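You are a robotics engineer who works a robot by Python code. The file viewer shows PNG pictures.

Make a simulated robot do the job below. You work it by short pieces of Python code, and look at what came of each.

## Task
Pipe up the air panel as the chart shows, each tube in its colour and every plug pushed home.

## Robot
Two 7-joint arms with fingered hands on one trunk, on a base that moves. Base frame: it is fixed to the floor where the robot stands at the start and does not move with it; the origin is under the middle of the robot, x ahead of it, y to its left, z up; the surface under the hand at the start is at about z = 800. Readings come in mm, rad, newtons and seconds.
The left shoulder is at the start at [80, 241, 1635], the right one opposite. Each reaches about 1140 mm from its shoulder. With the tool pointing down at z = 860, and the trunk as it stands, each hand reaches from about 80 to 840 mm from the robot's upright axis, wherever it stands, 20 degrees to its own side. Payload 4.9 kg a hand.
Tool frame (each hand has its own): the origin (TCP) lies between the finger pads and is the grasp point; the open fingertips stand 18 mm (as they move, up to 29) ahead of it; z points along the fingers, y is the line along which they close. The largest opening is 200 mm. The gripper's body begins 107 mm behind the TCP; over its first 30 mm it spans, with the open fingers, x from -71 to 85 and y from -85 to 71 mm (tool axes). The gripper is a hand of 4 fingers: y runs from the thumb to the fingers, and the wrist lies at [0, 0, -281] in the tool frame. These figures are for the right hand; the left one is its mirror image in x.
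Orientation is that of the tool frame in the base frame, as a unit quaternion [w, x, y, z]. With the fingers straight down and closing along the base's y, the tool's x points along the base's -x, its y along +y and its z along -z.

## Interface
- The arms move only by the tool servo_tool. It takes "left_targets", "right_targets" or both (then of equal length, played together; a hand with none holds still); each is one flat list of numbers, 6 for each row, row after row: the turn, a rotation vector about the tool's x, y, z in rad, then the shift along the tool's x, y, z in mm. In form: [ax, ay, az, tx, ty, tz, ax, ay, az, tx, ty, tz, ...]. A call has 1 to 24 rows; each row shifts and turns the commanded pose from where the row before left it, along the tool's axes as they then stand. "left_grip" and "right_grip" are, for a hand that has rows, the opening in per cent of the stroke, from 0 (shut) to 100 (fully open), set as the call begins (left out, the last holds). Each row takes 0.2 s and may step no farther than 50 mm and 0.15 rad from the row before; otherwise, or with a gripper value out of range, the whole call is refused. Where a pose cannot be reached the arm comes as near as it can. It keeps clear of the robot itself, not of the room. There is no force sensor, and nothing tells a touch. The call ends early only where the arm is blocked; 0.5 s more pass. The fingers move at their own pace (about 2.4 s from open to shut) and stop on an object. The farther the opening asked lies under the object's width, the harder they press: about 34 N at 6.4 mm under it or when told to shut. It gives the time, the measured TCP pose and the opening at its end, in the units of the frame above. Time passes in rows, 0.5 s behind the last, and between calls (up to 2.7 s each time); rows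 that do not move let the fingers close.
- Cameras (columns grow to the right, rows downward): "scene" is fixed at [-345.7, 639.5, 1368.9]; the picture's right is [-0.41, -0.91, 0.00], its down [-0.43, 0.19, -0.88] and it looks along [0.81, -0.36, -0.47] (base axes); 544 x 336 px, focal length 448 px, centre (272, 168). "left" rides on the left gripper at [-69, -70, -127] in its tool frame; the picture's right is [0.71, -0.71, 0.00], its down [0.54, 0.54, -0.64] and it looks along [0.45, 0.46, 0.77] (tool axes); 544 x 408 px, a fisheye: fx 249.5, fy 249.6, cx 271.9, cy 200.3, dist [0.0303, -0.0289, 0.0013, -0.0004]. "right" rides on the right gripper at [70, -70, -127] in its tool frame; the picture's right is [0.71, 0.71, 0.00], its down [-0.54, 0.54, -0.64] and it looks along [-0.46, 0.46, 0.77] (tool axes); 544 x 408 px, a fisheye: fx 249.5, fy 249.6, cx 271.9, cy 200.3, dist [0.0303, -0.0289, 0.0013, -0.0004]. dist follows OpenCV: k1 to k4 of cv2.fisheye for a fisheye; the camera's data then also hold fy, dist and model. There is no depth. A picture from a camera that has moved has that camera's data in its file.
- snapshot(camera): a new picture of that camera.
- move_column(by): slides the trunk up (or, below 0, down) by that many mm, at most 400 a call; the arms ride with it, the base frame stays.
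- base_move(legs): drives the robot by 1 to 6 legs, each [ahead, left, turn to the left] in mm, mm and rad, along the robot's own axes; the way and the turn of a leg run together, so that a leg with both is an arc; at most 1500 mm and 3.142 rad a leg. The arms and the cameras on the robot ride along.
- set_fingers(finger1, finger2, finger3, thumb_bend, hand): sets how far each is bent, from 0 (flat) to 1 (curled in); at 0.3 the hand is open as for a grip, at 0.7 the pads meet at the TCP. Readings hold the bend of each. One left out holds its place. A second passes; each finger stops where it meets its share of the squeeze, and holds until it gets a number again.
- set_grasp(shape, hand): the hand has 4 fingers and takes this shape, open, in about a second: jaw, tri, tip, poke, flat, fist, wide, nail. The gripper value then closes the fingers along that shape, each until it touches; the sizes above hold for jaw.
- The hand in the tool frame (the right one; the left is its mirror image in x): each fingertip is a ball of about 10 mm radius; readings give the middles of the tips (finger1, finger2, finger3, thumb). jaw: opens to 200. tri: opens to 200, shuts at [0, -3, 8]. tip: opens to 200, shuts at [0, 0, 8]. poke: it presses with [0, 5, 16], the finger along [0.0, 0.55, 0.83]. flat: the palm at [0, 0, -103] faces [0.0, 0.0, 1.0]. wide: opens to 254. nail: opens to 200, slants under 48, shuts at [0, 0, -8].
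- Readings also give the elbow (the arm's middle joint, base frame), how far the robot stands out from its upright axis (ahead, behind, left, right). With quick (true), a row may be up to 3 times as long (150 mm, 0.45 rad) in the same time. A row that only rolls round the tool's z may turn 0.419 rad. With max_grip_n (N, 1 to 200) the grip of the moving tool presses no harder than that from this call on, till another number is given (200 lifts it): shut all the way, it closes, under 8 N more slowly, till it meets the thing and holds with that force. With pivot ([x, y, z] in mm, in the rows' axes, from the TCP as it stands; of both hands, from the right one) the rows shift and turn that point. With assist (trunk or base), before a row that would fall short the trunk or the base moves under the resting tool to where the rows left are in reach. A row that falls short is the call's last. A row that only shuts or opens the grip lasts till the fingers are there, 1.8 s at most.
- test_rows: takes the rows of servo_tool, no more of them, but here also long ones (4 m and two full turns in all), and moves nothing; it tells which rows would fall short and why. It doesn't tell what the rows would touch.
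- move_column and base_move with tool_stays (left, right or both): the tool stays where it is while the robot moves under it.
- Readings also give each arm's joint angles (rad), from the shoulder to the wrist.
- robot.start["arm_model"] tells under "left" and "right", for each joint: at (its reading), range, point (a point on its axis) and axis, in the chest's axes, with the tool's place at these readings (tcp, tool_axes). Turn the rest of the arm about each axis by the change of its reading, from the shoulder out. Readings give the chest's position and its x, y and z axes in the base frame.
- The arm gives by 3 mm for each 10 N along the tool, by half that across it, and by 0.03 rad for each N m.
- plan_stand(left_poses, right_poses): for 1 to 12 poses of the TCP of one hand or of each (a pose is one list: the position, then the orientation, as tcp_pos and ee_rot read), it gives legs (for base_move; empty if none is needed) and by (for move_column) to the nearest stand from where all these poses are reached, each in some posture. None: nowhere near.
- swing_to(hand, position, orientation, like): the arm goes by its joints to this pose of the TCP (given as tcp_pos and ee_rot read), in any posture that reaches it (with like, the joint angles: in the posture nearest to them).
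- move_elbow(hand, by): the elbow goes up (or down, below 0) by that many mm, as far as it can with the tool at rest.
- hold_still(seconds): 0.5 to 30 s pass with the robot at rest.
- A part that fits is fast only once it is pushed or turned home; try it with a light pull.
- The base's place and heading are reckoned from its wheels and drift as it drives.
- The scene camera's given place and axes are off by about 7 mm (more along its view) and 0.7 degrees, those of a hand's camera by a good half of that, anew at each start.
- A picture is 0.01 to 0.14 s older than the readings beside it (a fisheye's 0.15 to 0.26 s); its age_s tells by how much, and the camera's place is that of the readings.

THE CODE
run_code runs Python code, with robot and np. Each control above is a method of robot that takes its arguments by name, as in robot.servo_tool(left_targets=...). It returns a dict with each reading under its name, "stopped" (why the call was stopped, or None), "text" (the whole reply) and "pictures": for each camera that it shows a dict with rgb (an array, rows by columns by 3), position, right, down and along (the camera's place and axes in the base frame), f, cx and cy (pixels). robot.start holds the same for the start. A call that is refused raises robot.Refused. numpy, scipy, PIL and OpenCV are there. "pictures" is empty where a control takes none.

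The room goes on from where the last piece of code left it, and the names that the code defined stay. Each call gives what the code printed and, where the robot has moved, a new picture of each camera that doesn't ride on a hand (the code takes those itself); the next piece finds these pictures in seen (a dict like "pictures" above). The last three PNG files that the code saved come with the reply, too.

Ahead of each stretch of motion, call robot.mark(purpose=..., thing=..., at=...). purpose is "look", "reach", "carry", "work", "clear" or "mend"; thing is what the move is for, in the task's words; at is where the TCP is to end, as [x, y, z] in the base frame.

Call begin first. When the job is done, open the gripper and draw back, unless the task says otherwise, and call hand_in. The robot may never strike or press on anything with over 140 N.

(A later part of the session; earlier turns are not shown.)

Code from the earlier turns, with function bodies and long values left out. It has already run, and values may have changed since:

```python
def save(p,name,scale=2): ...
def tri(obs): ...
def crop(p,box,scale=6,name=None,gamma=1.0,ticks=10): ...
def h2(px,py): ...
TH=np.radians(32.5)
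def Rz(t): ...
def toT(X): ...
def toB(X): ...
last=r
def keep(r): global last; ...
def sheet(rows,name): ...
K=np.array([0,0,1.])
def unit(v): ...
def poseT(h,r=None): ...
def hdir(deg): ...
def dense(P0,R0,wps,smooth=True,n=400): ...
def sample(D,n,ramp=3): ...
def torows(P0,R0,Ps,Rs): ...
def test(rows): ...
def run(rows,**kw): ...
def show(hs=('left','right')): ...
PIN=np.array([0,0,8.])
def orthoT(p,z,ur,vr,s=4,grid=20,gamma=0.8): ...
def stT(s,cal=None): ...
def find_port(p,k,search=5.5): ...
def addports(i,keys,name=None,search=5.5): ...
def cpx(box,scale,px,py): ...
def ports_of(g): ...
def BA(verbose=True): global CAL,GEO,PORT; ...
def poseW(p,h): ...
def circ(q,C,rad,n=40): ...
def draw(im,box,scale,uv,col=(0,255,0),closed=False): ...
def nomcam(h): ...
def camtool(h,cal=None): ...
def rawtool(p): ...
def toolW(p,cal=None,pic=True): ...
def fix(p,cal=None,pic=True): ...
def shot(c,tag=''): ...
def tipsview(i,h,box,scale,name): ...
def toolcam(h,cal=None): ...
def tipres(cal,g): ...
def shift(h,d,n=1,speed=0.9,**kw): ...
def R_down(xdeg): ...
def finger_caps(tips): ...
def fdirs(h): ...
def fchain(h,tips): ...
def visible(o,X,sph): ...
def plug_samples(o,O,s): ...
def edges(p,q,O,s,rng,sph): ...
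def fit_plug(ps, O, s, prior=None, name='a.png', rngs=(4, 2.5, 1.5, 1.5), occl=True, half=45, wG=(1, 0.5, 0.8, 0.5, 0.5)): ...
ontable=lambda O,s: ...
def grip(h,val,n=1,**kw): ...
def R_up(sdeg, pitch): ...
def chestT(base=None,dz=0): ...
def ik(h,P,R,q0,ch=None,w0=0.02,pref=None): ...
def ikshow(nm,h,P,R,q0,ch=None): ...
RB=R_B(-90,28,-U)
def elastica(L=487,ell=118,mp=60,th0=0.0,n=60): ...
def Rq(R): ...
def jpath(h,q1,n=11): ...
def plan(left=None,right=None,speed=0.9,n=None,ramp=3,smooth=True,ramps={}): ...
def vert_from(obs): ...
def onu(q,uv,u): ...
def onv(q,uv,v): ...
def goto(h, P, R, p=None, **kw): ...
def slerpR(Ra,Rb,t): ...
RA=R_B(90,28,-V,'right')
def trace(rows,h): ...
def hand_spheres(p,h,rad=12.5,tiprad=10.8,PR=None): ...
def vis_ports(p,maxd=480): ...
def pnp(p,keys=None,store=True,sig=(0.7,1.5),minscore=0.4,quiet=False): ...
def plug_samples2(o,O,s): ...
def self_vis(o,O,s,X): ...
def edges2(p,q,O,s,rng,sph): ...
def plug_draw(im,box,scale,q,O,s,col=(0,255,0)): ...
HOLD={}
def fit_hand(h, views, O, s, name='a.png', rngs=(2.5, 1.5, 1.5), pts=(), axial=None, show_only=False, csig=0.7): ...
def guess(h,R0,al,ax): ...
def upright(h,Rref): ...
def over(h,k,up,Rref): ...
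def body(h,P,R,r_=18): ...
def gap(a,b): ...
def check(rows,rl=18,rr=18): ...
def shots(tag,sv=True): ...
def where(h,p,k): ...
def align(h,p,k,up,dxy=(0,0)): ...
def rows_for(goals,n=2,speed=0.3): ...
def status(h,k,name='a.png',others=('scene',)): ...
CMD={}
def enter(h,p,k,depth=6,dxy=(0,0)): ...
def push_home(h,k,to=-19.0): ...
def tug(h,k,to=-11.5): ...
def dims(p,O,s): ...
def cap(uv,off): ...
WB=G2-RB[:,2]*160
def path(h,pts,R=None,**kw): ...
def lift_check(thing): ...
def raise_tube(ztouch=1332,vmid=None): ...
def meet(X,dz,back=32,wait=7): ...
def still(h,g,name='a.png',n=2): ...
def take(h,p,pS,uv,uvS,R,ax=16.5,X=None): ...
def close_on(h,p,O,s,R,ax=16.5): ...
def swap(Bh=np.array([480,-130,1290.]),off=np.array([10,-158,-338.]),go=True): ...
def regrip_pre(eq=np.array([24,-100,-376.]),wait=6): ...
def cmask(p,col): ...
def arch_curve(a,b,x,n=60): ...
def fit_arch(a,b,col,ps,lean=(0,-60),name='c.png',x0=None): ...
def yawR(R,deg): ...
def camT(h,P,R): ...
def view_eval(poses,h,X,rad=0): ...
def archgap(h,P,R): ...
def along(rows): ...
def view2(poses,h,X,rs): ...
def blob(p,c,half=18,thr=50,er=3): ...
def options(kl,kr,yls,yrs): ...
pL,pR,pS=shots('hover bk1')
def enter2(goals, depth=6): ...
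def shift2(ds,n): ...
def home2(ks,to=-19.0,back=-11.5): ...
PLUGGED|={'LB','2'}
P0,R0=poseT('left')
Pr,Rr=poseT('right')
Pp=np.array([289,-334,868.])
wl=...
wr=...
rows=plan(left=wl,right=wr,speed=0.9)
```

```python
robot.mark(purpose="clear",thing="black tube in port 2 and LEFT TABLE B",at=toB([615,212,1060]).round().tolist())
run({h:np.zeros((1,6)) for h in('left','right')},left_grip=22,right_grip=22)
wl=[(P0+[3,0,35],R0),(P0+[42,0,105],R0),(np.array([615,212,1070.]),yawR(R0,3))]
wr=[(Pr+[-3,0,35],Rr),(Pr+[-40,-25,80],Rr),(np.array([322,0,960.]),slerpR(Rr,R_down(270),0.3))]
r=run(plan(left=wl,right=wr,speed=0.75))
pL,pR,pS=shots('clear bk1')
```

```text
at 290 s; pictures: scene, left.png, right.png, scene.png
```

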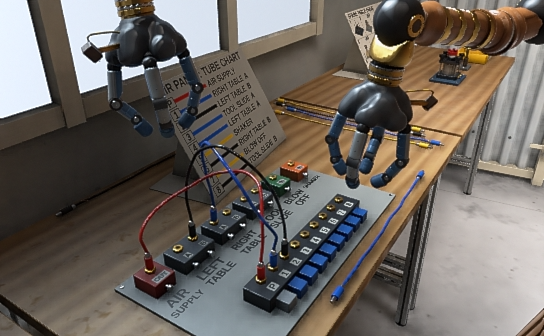

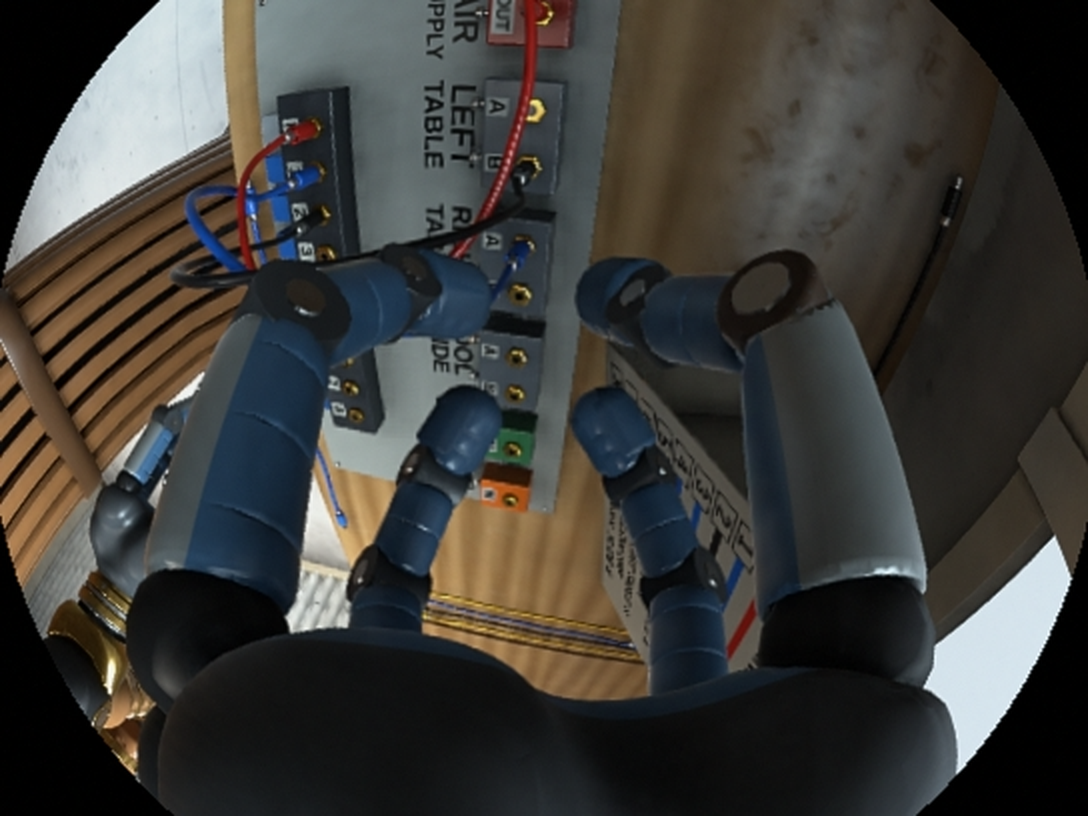

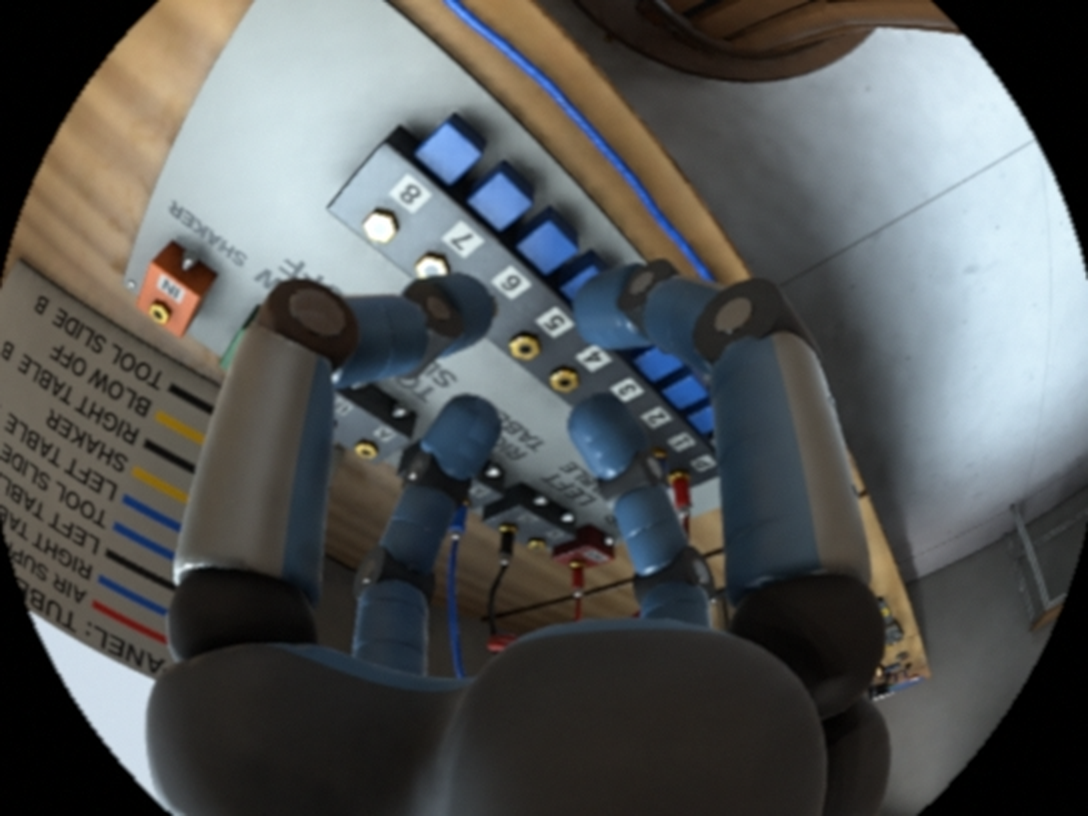

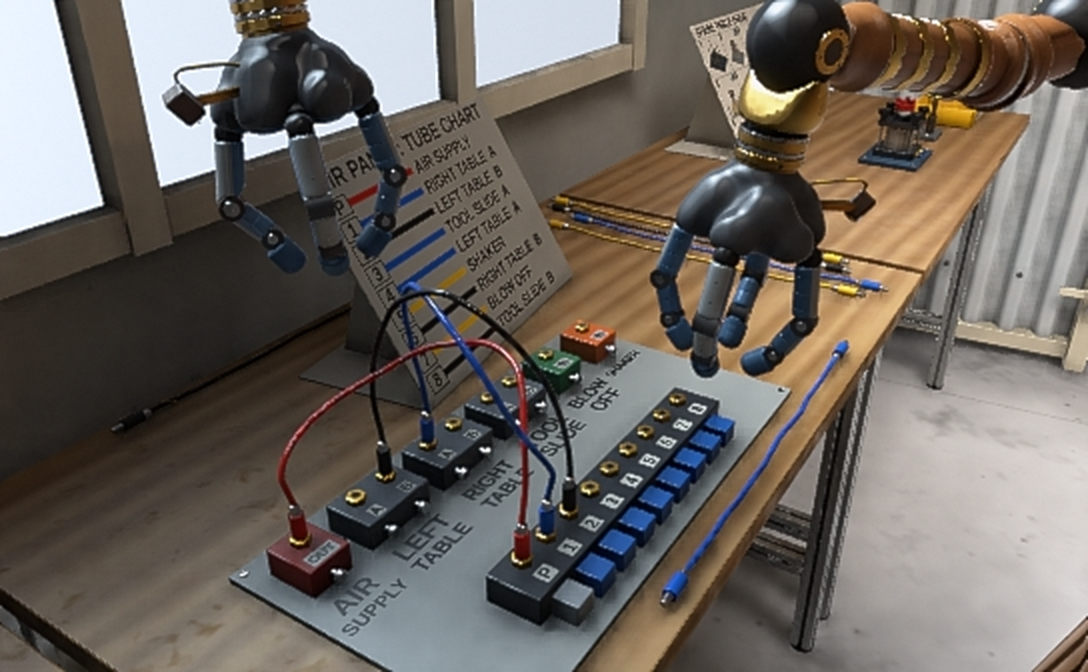

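```python
P0,R0=poseT('left'); Pr,Rr=poseT('right')
wl=[(np.array([575,60,1125.]),slerpR(R0,RB,0.45)),(WB,RB)]
wr=[(np.array([297,-200,920.]),slerpR(Rr,R_down(270),0.7)),(Pp,R_down(270))]
rows=plan(left=wl,right=wr,speed=0.9); check(rows,34,34)
robot.mark(purpose="reach",thing="blue tube for port 4",at=toB(Pp).round().tolist())
r=run(rows); keep(robot.set_grasp(shape='nail',hand='right'))
pL,pR,pS=shots('above blf'); show()
Ob,sb=fit_plug([pR],np.array([289,-347,807.3]),hdir(270),ontable,name='a.png',rngs=(6,4,2.5,1.5))
```

```text
dist [375, 375, 373, 364, 345, 319, 302, 295] gap [234, 236, 233, 210, 179, 147, 127, 119]
left [ 483.4 -201.7 1044.3] z [-0.002 -0.465 -0.885] x [ 0.708  0.624 -0.33 ] q [0.492, 0.513, -1.417, 1.712, 0.775, -1.358, 0.218] elb [ 245.  266. 1248.] [0.61, 0.61, 0.61, 0.61] [[-31.8, 0.3, 7.6], [-0.5, 30.8, 7.7], [31.9, 0.4, 8.1], [0.9, -31.9, 8.7]]
right [ 289.3 -335.   871.6] z [ 0.005 -0.004 -1.   ] x [-0.002 -1.     0.004] q [1.367, 1.045, -2.566, 1.963, 0.555, -1.077, -1.962] elb [ 132. -640. 1380.] [0.11, 0.31, 0.13, 0.31] [[136.7, 0.2, -5.5], [0.5, 107.8, 8.5], [-133.2, -0.2, -2.0], [-0.5, -110.5, 8.9]]
t 294.8 base [-49.8 -48.4] 0.0108 chest z 1635.7
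plug O [ 287.13 -344.53  807.23] s [ 0.013 -1.     0.002] sd [0.2  0.23 0.31] [0.6 0.7] n [39] cost 9.7
at 295 s; pictures: scene, right.png, scene.png, a.png
```

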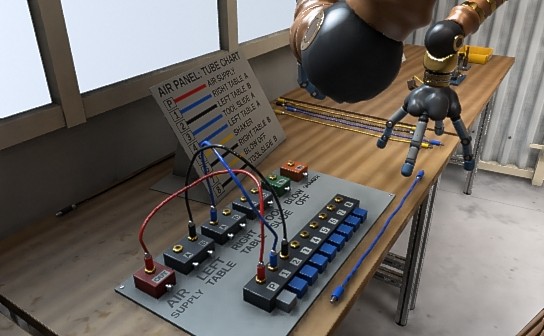

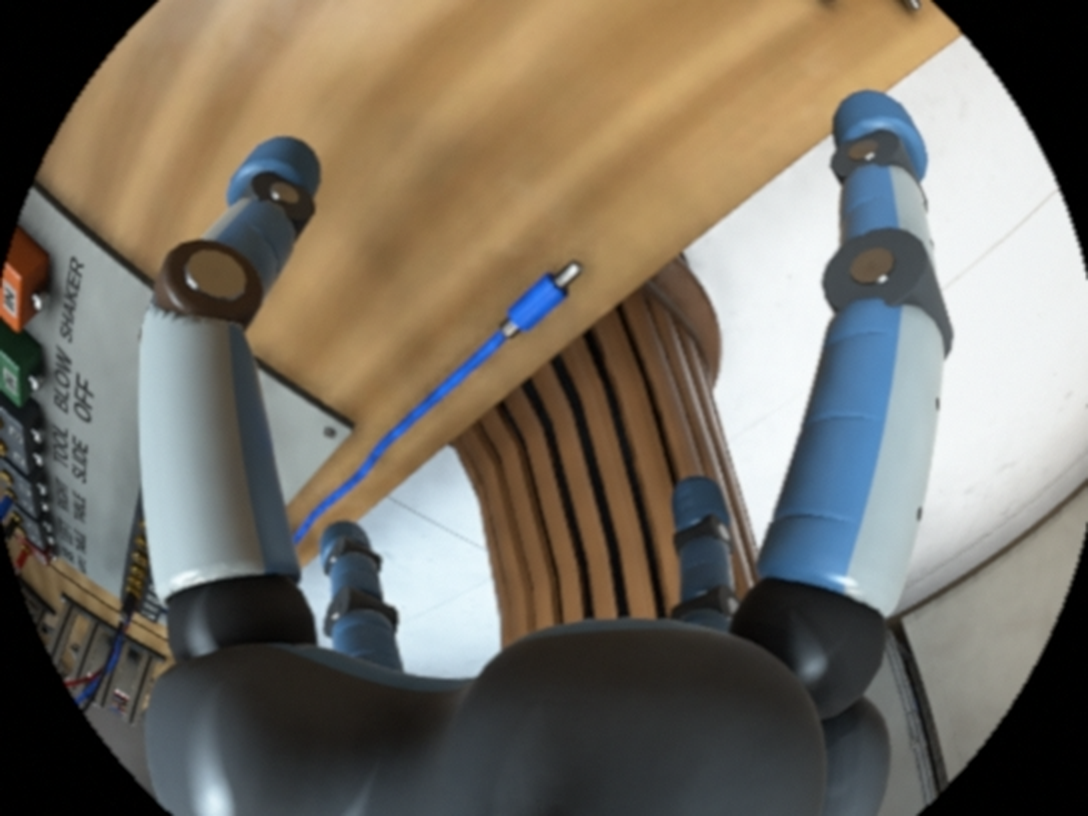

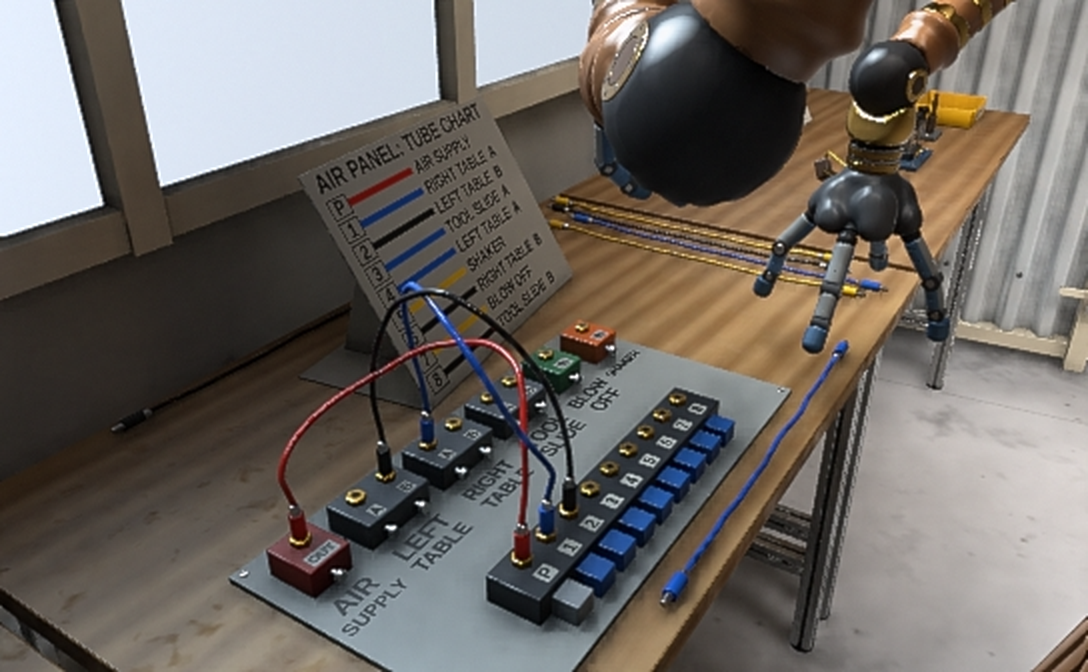

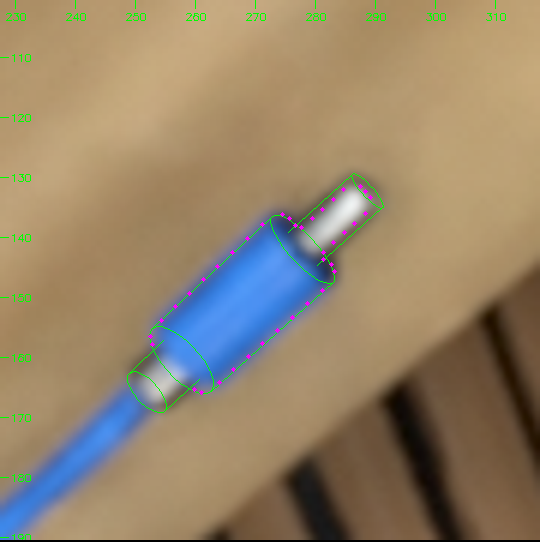

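```python
def nail_down(p,O,s,R,thing,back=15,opening=12,zend=803.3,off=(0,0),h='right'):
    g=O-s*back+np.r_[off,0]; Pw,Rw=toolW(p); P0,R0=toT(Pw),Rz(-TH)@Rw
    robot.mark(purpose="reach",thing=thing,at=toB([g[0],g[1],zend]).round().tolist())
    Ps,Rs=sample(dense(P0,R0,[(np.array([g[0],g[1],826.]),R)]),11,2)
    Ps=np.vstack([Ps]+[[g[0],g[1],z] for z in np.linspace(826,zend,5)[1:]]); Rs=list(Rs)+[R]*4
    r=run({h:torows(P0,R0,Ps,Rs)},**{h+'_grip':opening})
    p=shot(h,'nail down'); P,R=toolW(p); print(np.round([toT(P+R@np.array(t)) for t in last[h+'_fingertips']],1).tolist(), toT(P).round(1),g.round(1),last[h+'_gripper_width'])
    tipsview(p['id'],h,(180,100,370,290),4,'b.png'); return p
p=nail_down(pR,Ob,sb,R_down(275),"the front blue tube's plug")
grip('right',0,max_grip_n=5); print(last['right_gripper_width'],last['right_fingertips'])
if 6<last['right_gripper_width']<13: w=lift_check("blue tube for port 4")
```

```text
[[299.1, -473.8, 815.1], [265.9, -332.0, 812.4], [275.1, -187.9, 813.6], [307.9, -328.3, 812.1]] [ 286.7 -330.   803.6] [ 286.9 -329.5  807.2] 24.5
8.0 [[133.9, -0.2, -3.2], [0.3, 14.3, -7.8], [-134.9, -0.4, -4.1], [-0.9, -13.9, -8.1]]
width 7.9 [[127.0, -0.3, 0.8], [0.3, 14.3, -7.8], [-129.0, -0.3, 1.0], [-0.9, -13.9, -8.1]]
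at 301 s; pictures: scene, b.png, a.png
```

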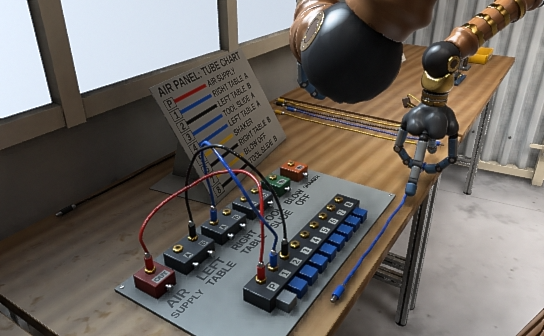

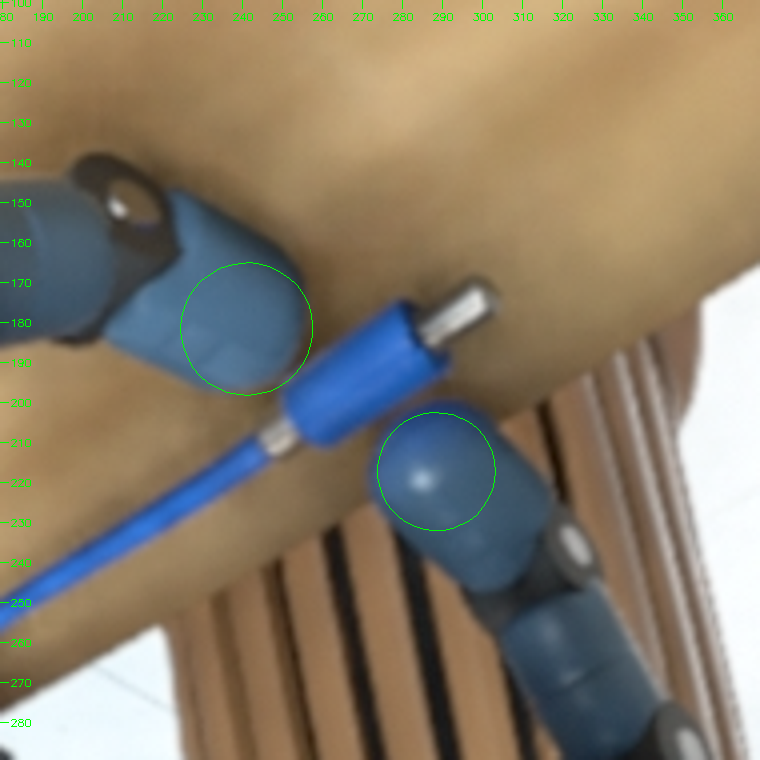

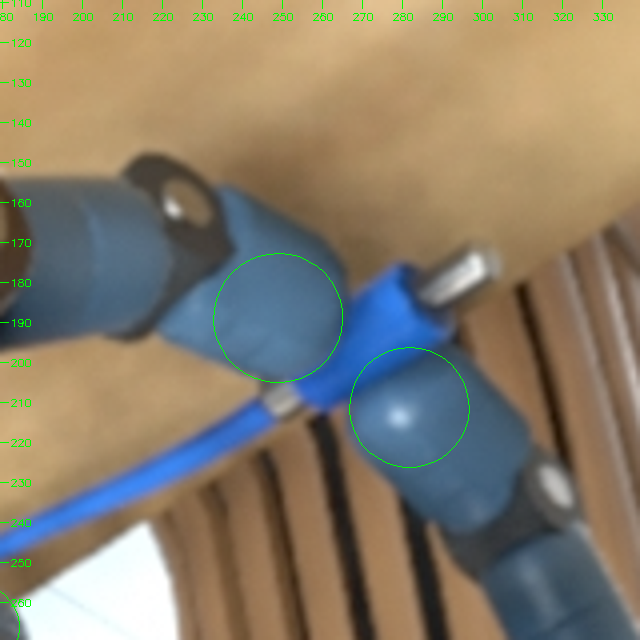

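```python
def body2(h,P,R,tips):
    S_=[]
    for ch in fchain(h,[np.array(t,float) for t in tips]):
        for a,b in zip(ch[:-1],ch[1:]):
            for t in(0,.5,1): S_.append(np.r_[P+R@(a+(b-a)*t),13])
    for z,rr in((-130,72),(-180,48),(-230,48),(-281,55)): S_.append(np.r_[P+R@np.array([0,0,z]),rr])
    S_.append(np.r_[P+R@(nomcam(h)[0]+[0,0,-10]),25]); return np.array(S_)
def check2(rows):
    n=len(next(iter(rows.values()))); T={h:trace(rows,h) if h in rows else [poseT(h)]*n for h in('left','right')}
    print('gap',[int(gap(body2('left',*a,last['left_fingertips']),body2('right',*b,last['right_fingertips']))) for a,b in zip(T['left'],T['right'])][::2])
wps=[(np.array([293,-350,980.]),R_up(258,10)),(np.array([298,-385,1140.]),R_up(205,15)),(np.array([340,-385,1260.]),R_up(140,42)),(np.array([480,-295,1320.]),R_up(95,78))]
rows=plan(right=wps,speed=0.95); check2(rows); test(rows); print(len(rows['right']))
```

```text
gap [113, 105, 88, 72, 60, 79, 107, 137, 166, 175, 184, 178, 157, 119, 97]
29 rows; every row is in reach
right fingertips at the last pose, as now bent (base frame): [[463.0, -65.0, 1403.0], [536.0, -82.0, 1299.0], [582.0, -115.0, 1182.0], [522.0, -106.0, 1297.0]]
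29
at 301 s; pictures: scene
```

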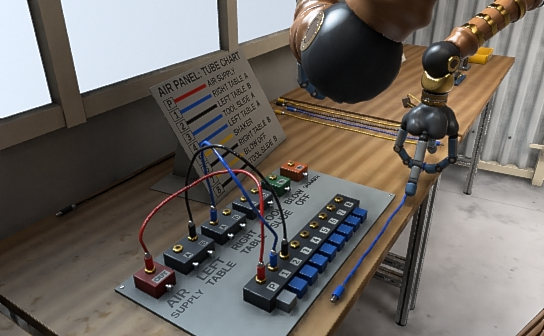

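```python
rows=plan(right=wps[:3],speed=0.98,ramp=2.5); print(len(rows['right']))
r=run(rows,max_grip_n=8); print(last['right_gripper_width'])
pL,pR,pS=shots('lifting blf',sv=False); save(pS,'scene.png'); save(pR,'right.png')
```

```text
21
7.7
at 306 s; pictures: scene, scene.png, right.png
```

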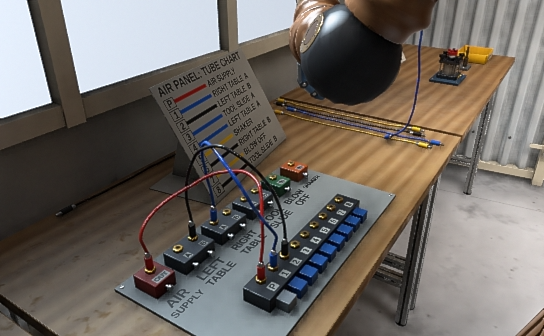

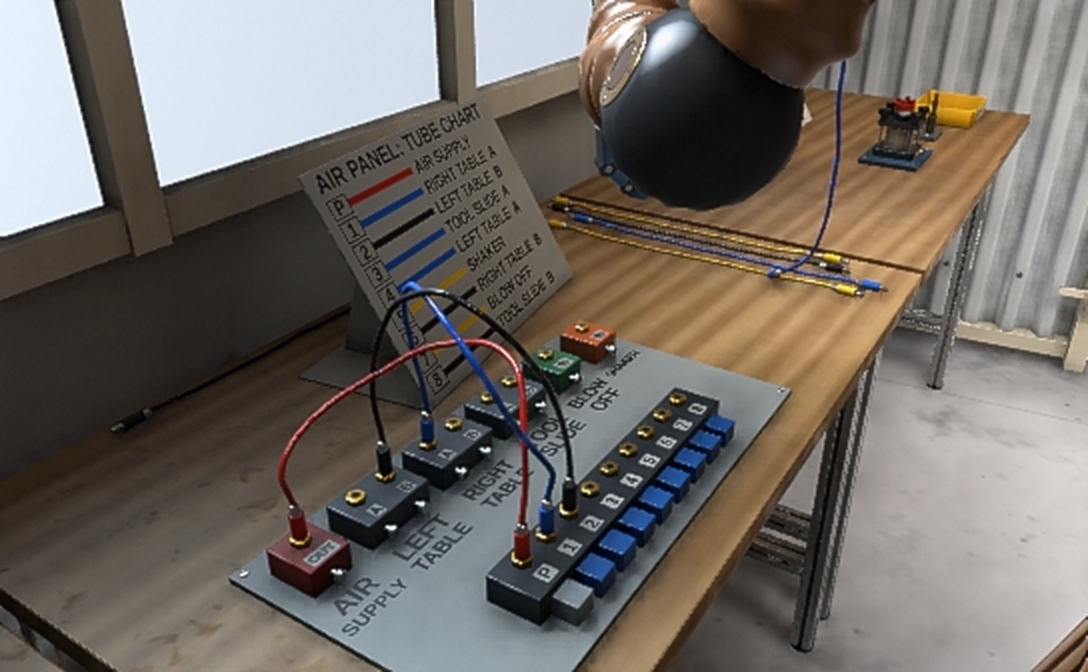

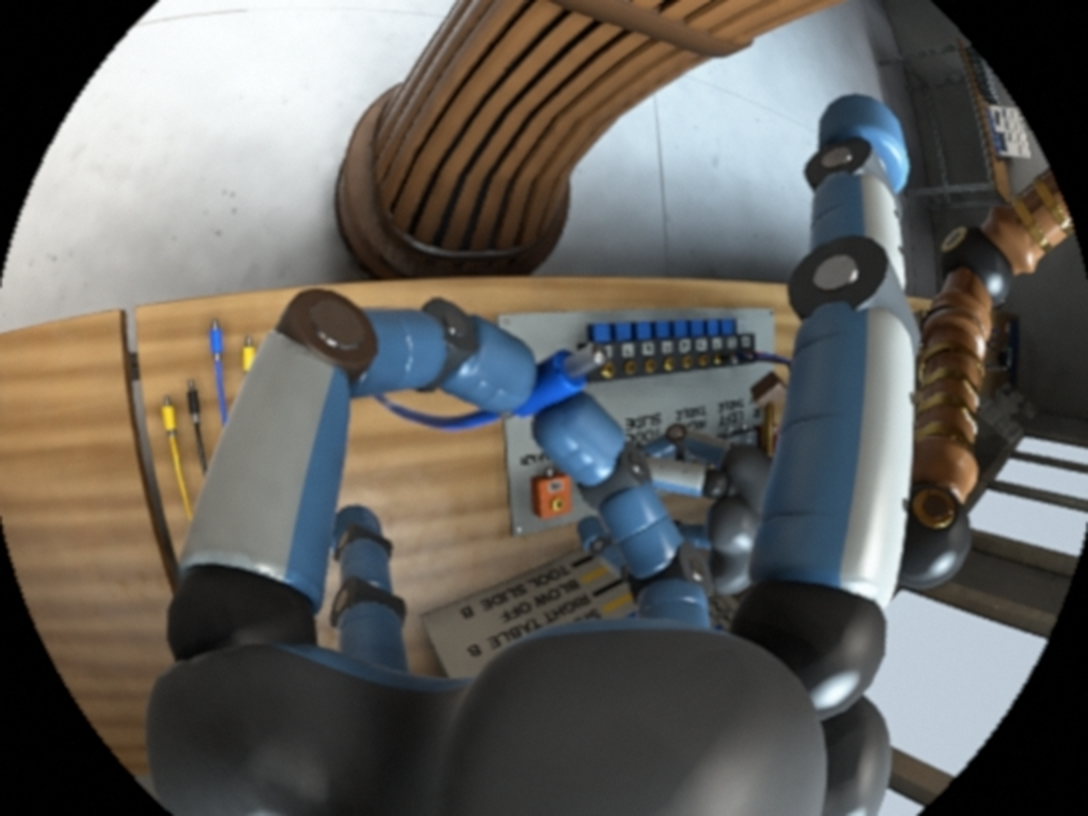

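```python
rows=plan(right=[(np.array([385,-385,1325.]),R_up(118,62)),(np.array([480,-295,1320.]),R_up(95,78))],speed=0.7); test(rows)
r=run(rows); print(last['right_gripper_width'])
pL,pR,pS=shots('lifted blf',sv=False); save(pS,'scene.png'); save(pL,'left.png')
```

```text
13 rows; every row is in reach
right fingertips at the last pose, as now bent (base frame): [[544.0, 31.0, 1446.0], [577.0, 11.0, 1323.0], [575.0, -7.0, 1200.0], [556.0, -5.0, 1323.0]]
7.7
at 310 s; pictures: scene, scene.png, left.png
```

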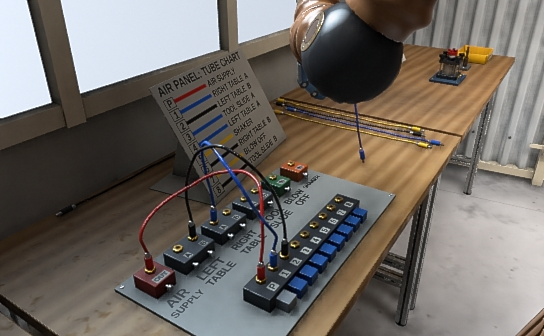

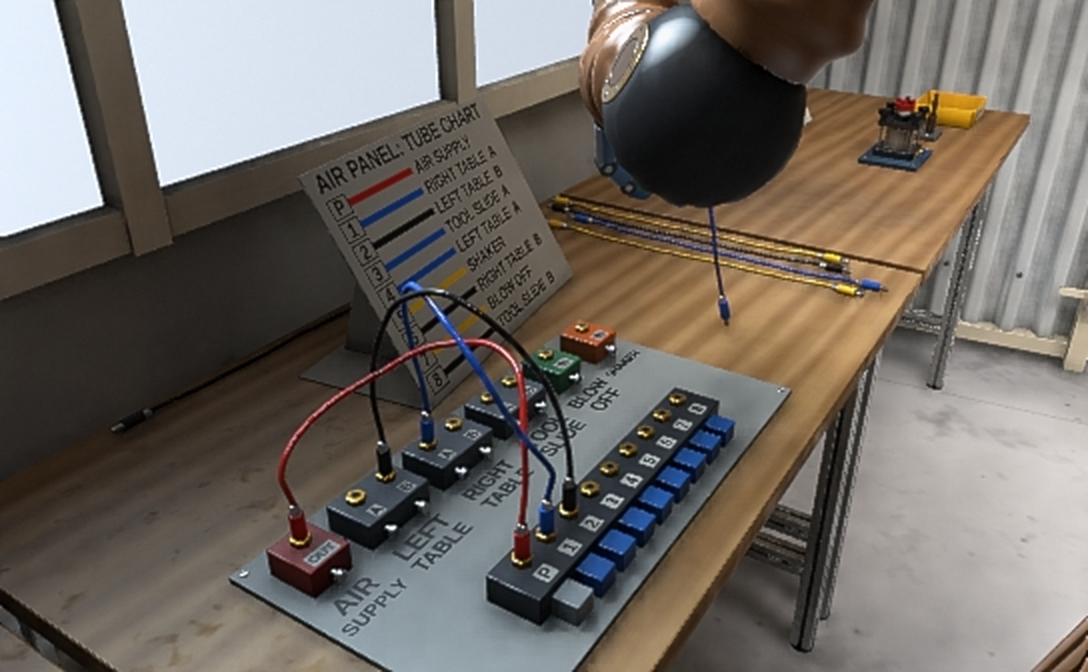

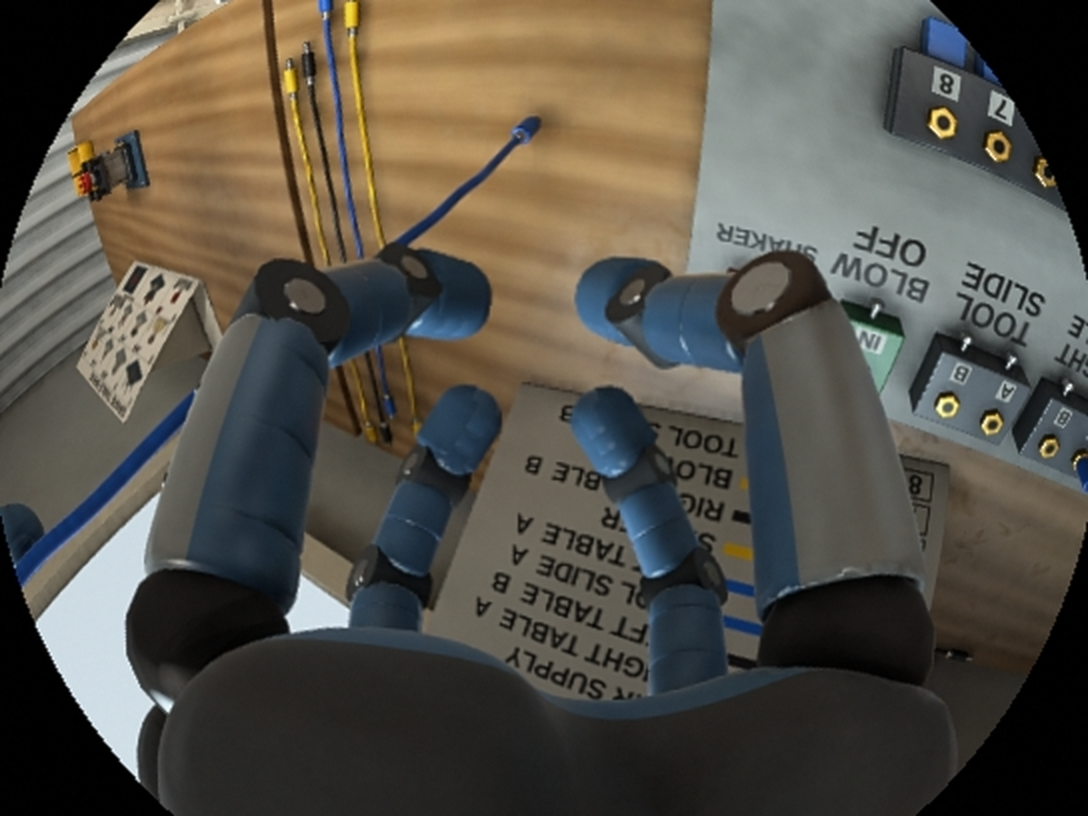

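```python
X,e=tri([(fix(pL),h2(528,128)),(fix(pS),h2(724,308))]); print(toT(X).round(1),e)
ims=[]
for i in range(3):
    keep(robot.hold_still(seconds=0.5)); a=shot('left','sway'); b=shot('scene','sway'); ims.append(np.vstack([crop(a,(230,40,320,120),4),crop(b,(335,135,380,175),8)]))
sheet([ims],'a.png')
```

```text
[ 445.7 -324.4  828.9] [array([0.3, 0.7]), array([0.4, 0. ])]
at 312 s; pictures: scene, a.png
```

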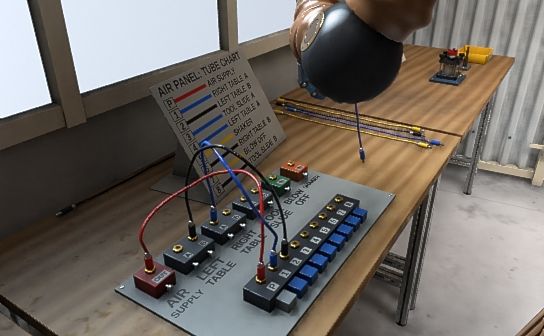

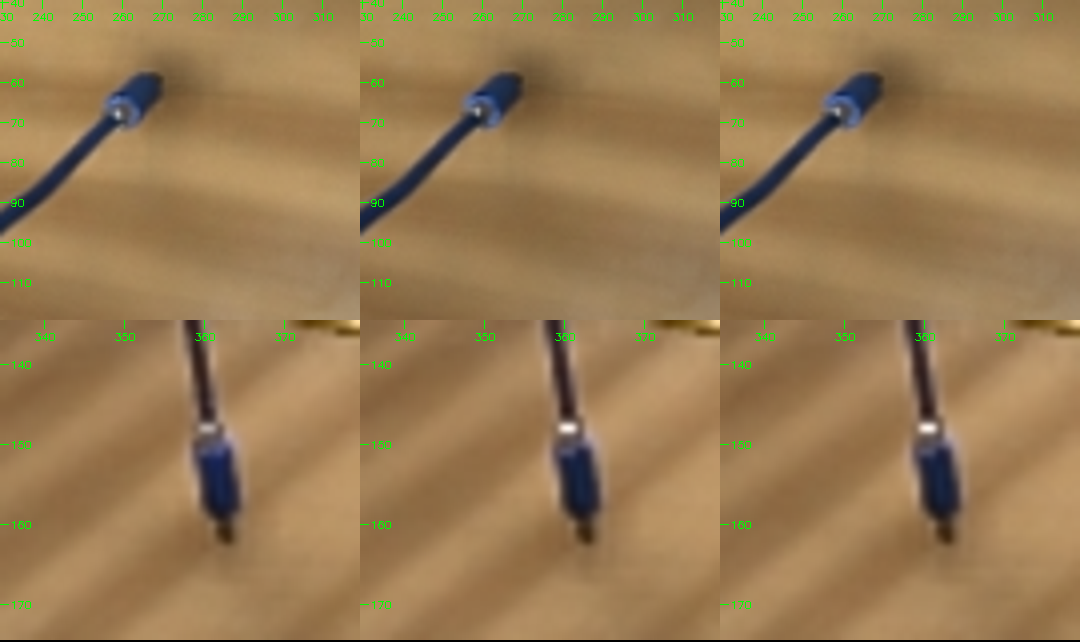

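```python
def meet2(X,dz=75,zc=None,back=32,wait=3,eq=(0,-7)):
    P,R=poseT('right'); Pt=np.array([X[0]-eq[0],X[1]-eq[1],P[2]])
    g=np.array([X[0],X[1],(X[2] if zc is None else zc)+dz+2]); pre=g-RB[:,2]*back-RB@PIN
    robot.mark(purpose="reach",thing="the tube's hanging plug",at=toB(g-RB@PIN).round().tolist())
    wr=([(Pt+K*3,R)] if np.linalg.norm(Pt-P)>10 else [])+[(Pt+dz*K,R)]
    r=run(plan(left=[(pre,RB)],right=wr,speed=0.4,n=8),left_grip=32)
    if wait: r=keep(robot.hold_still(seconds=wait))
    return g
g=meet2(np.array([446,-324,825.]))
pL,pS=still('left',g)
```

```text
at 318 s; pictures: scene, a.png
```

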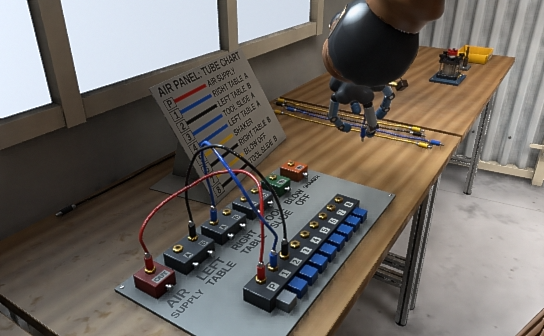

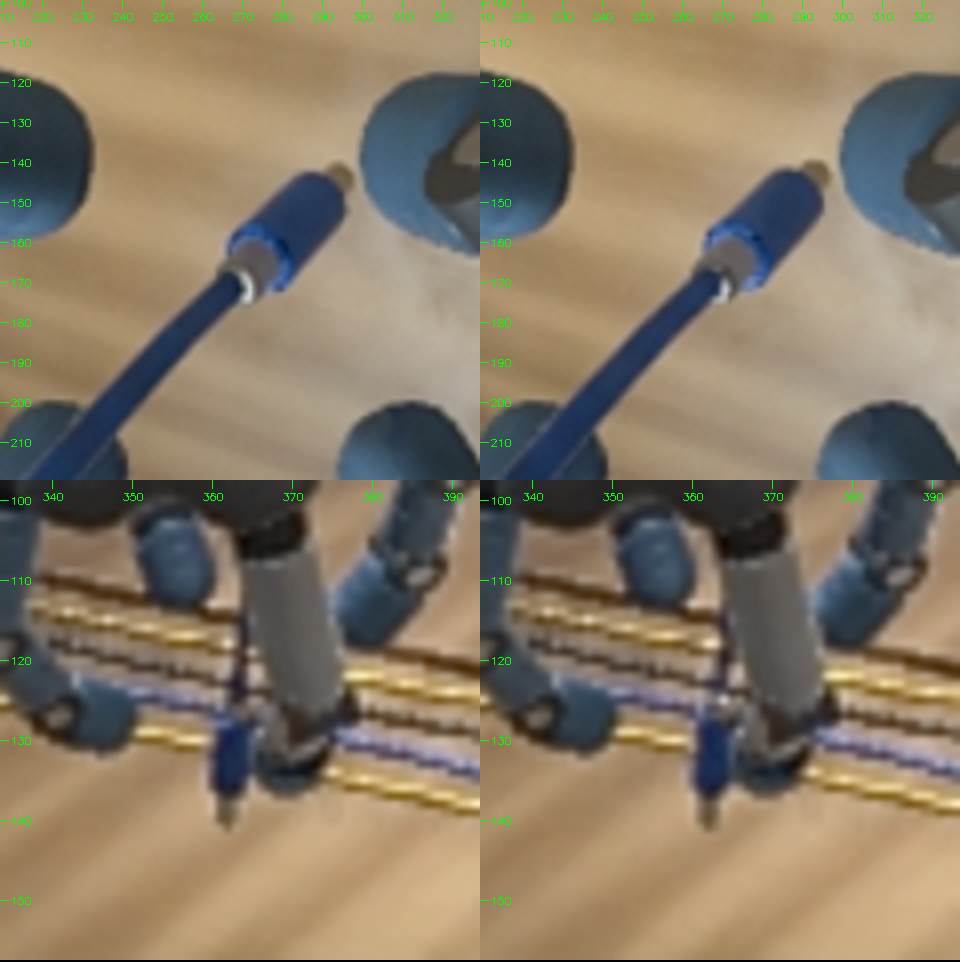

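```python
O,s=take('left',pL,pS,(280,156.5),(362.3,132),RB)
def close2(h,p,O,s,R,ax=16.5):
    g=O-s*ax
    robot.mark(purpose="reach",thing="the tube's hanging plug",at=toB(g-R@PIN).round().tolist())
    r=goto(h,g-R@PIN,R,p,speed=0.3,max_grip_n=32,**{h+'_grip':25})
    r=grip(h,0); print(h,'width',last[h+'_gripper_width'],last[h+'_fingertips'])
    p=shot(h,'held')
    if h=='left':
        HOLD['left']=(np.array([2.0,-1.7,23.8]),unit([0.13,-0.13,0.98])); fit_hand(h,[(p,p)],*HOLD[h],name='b.png',show_only=True)
    else: fit_hand(h,[(p,p)],np.array([2.0,-2.2,23.6]),unit([0.13,-0.15,0.98]),name='b.png',axial=ax)
    return p
p=close2('left',pL,O,s,RB)
rows,PA1=swap()
```

```text
tri [ 447.8 -316.2  895.1] [array([ 0. , -0.2]), array([-0., -0.])]
plug O [ 445.73 -314.37  885.15] s [ 0.01  -0.024 -1.   ] sd [0.33 0.27 0.52] [0.9 0.6] n [33, 34] cost 8.7
left width 12.1 [[-14.7, -0.3, 6.6], [0.5, 13.4, 6.9], [11.6, 0.4, 7.0], [0.1, -14.7, 6.9]]
dist [482, 452, 421, 389, 339, 295, 285, 305, 324, 355, 373] gap [166, 205, 245, 254, 227, 207, 189, 203, 204, 213, 216]
21 rows; every row is in reach
left fingertips at the last pose, as now bent (base frame): [[474.0, 131.0, 1289.0], [490.0, 143.0, 1289.0], [481.0, 156.0, 1280.0], [465.0, 147.0, 1280.0]]
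right fingertips at the last pose, as now bent (base frame): [[536.0, -95.0, 910.0], [559.0, 19.0, 964.0], [600.0, 134.0, 990.0], [584.0, 15.0, 956.0]]
at 321 s; pictures: scene, a.png, b.png
```

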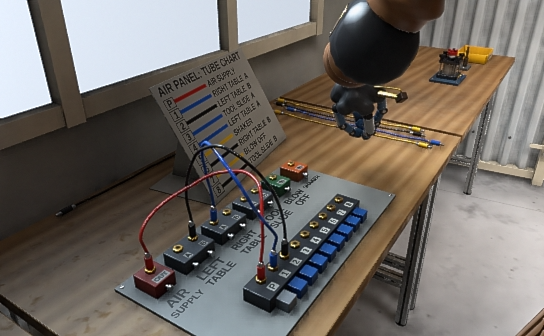

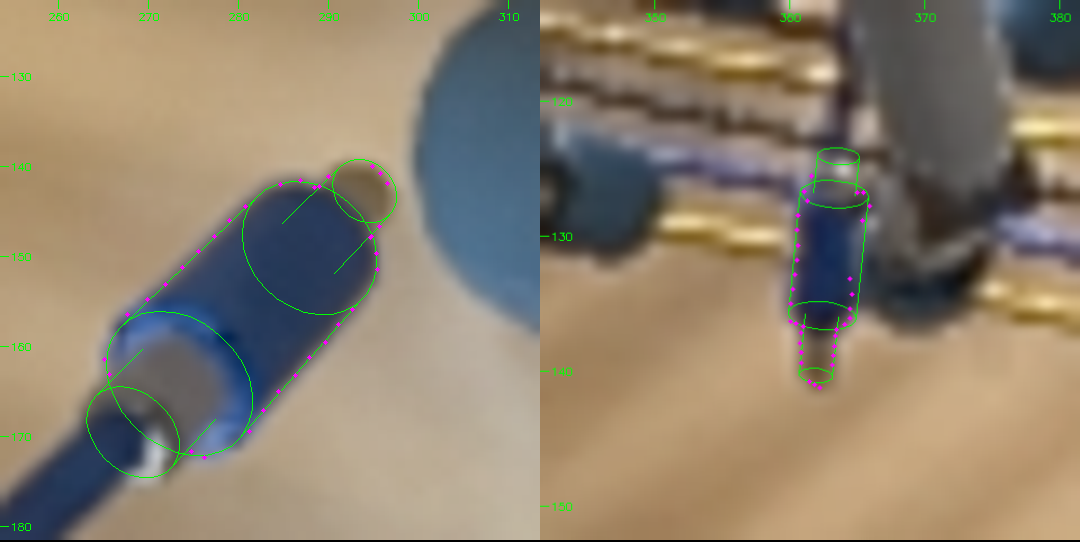

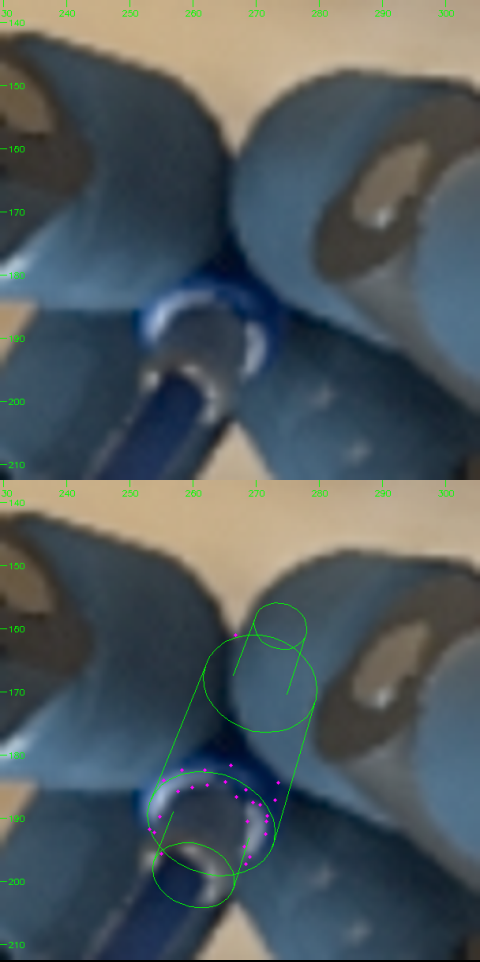

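```python
robot.mark(purpose="carry",thing="blue tube for port 4",at=toB([480,-130,1290]).round().tolist())
r=run(rows)
def release_watch(n=4,wait=2.5):
    P,R=poseT('right')
    robot.mark(purpose="reach",thing="the tube's second plug",at=toB([490,-225,925]).round().tolist())
    keep(robot.set_grasp(shape='jaw',hand='right'))
    run(plan(right=[(P+[0,0,10],R)],n=7),right_grip=35,max_grip_n=32)
    keep(robot.hold_still(seconds=wait)); return watch(n)
def watch(n=4):
    ims=[]; W=[]
    for i in range(n):
        if i: keep(robot.hold_still(seconds=0.5))
        a=shot('right','sway'); b=shot('scene','sway'); c=shot('left','sway'); W.append((a,b,c))
        ims.append(np.vstack([crop(a,(160,110,376,326),2,None,0.8,ticks=20)[:,:432],crop(b,(290,100,398,170),4,None,0.8),crop(c,(270,30,378,130),4,None,0.8)]))
    sheet([ims],'a.png'); return W
W=release_watch()
```

```text
at 336 s; pictures: scene, a.png
```

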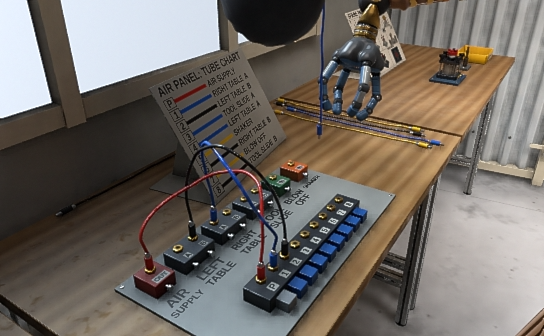

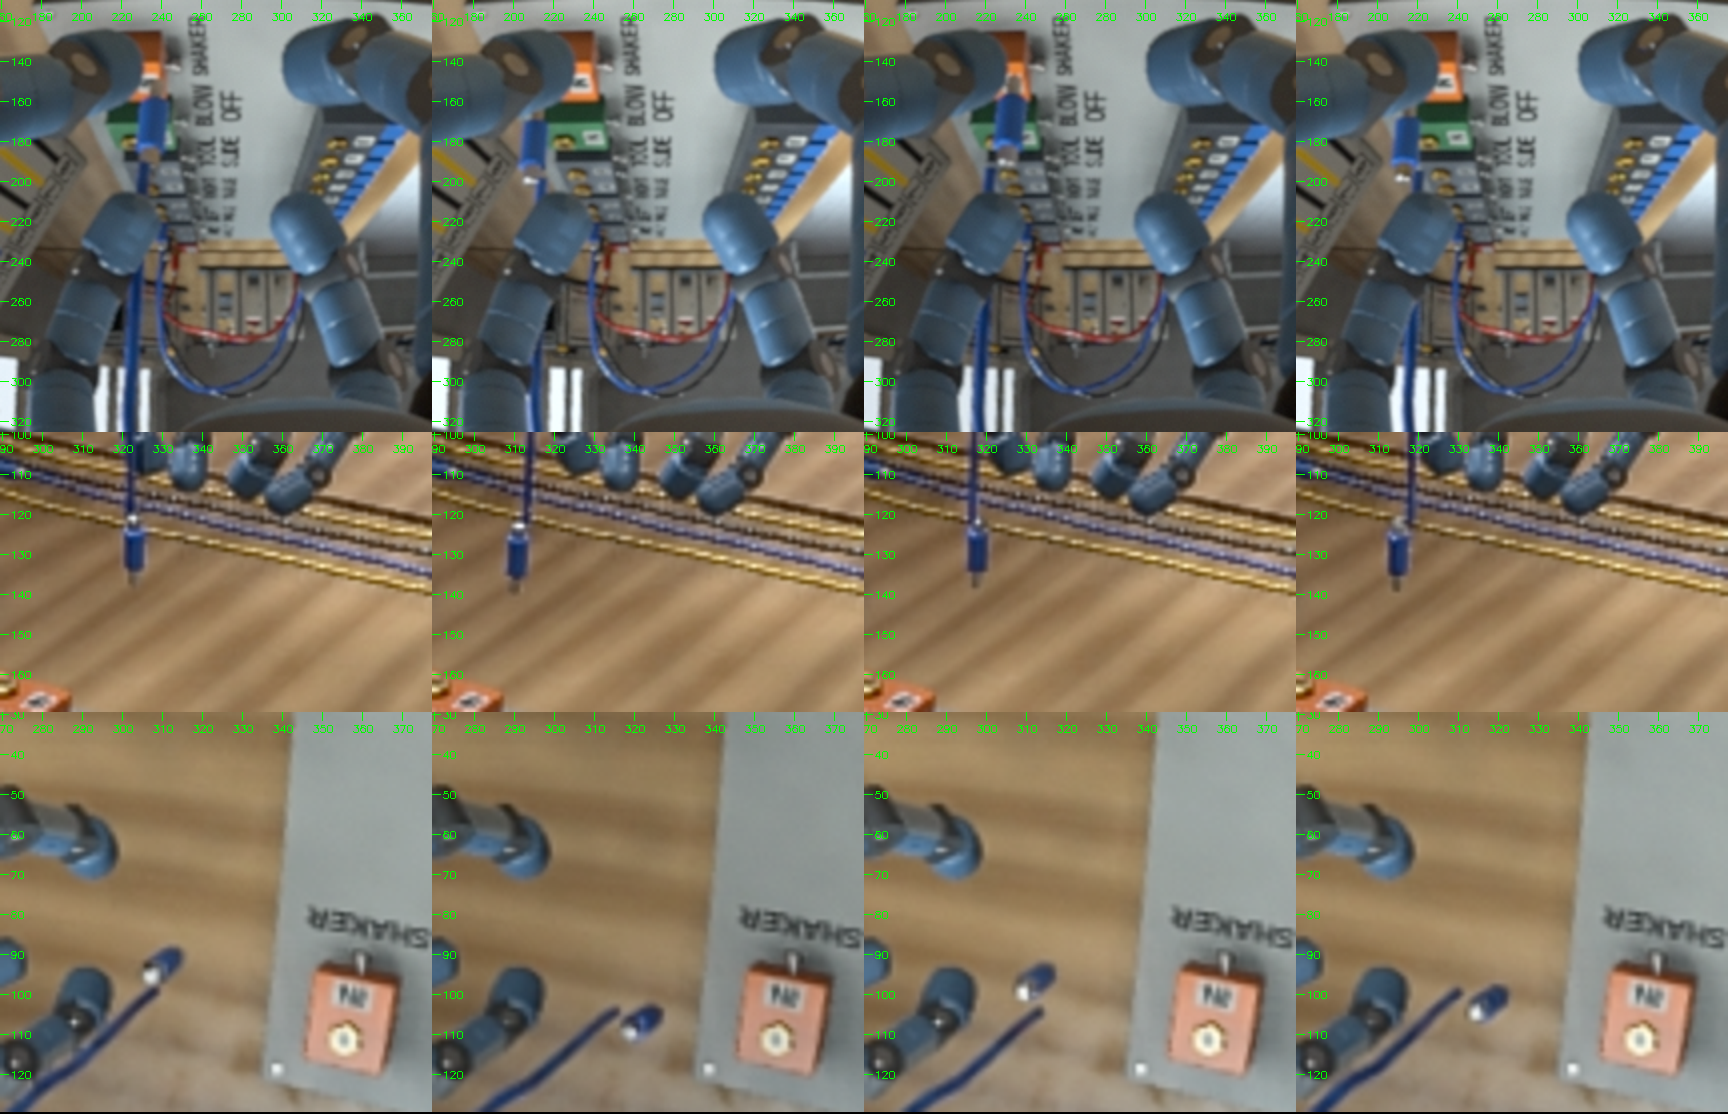

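```python
a,b,c=W[0]
X,e=tri([(fix(a),(223,176)),(fix(b),(316.5,129.5)),(fix(c),(316,100))]); X=toT(X); print(X.round(1),e,(X-poseT('left')[0]).round())
def pre_right(X,wait=4):
    g=X+K*3; pre=g-RA[:,2]*32-RA@PIN; P,R=poseT('right')
    robot.mark(purpose="reach",thing="the tube's second plug",at=toB(g-RA@PIN).round().tolist())
    mid=np.array([P[0]+0.8*(pre[0]-P[0]),P[1]+0.35*(pre[1]-P[1]),(P[2]+pre[2])/2])
    run(plan(right=[(mid,RA),(pre,RA)],speed=0.4)); keep(robot.hold_still(seconds=wait)); return g
g=pre_right(X); pR,pS=still('right',g)
```

```text
[ 535.8 -222.4  916.3] [array([ 1. , -0.8]), array([-0.3, -0.3]), array([0. , 0.1])] [  56.  -93. -374.]
at 343 s; pictures: scene, a.png
```

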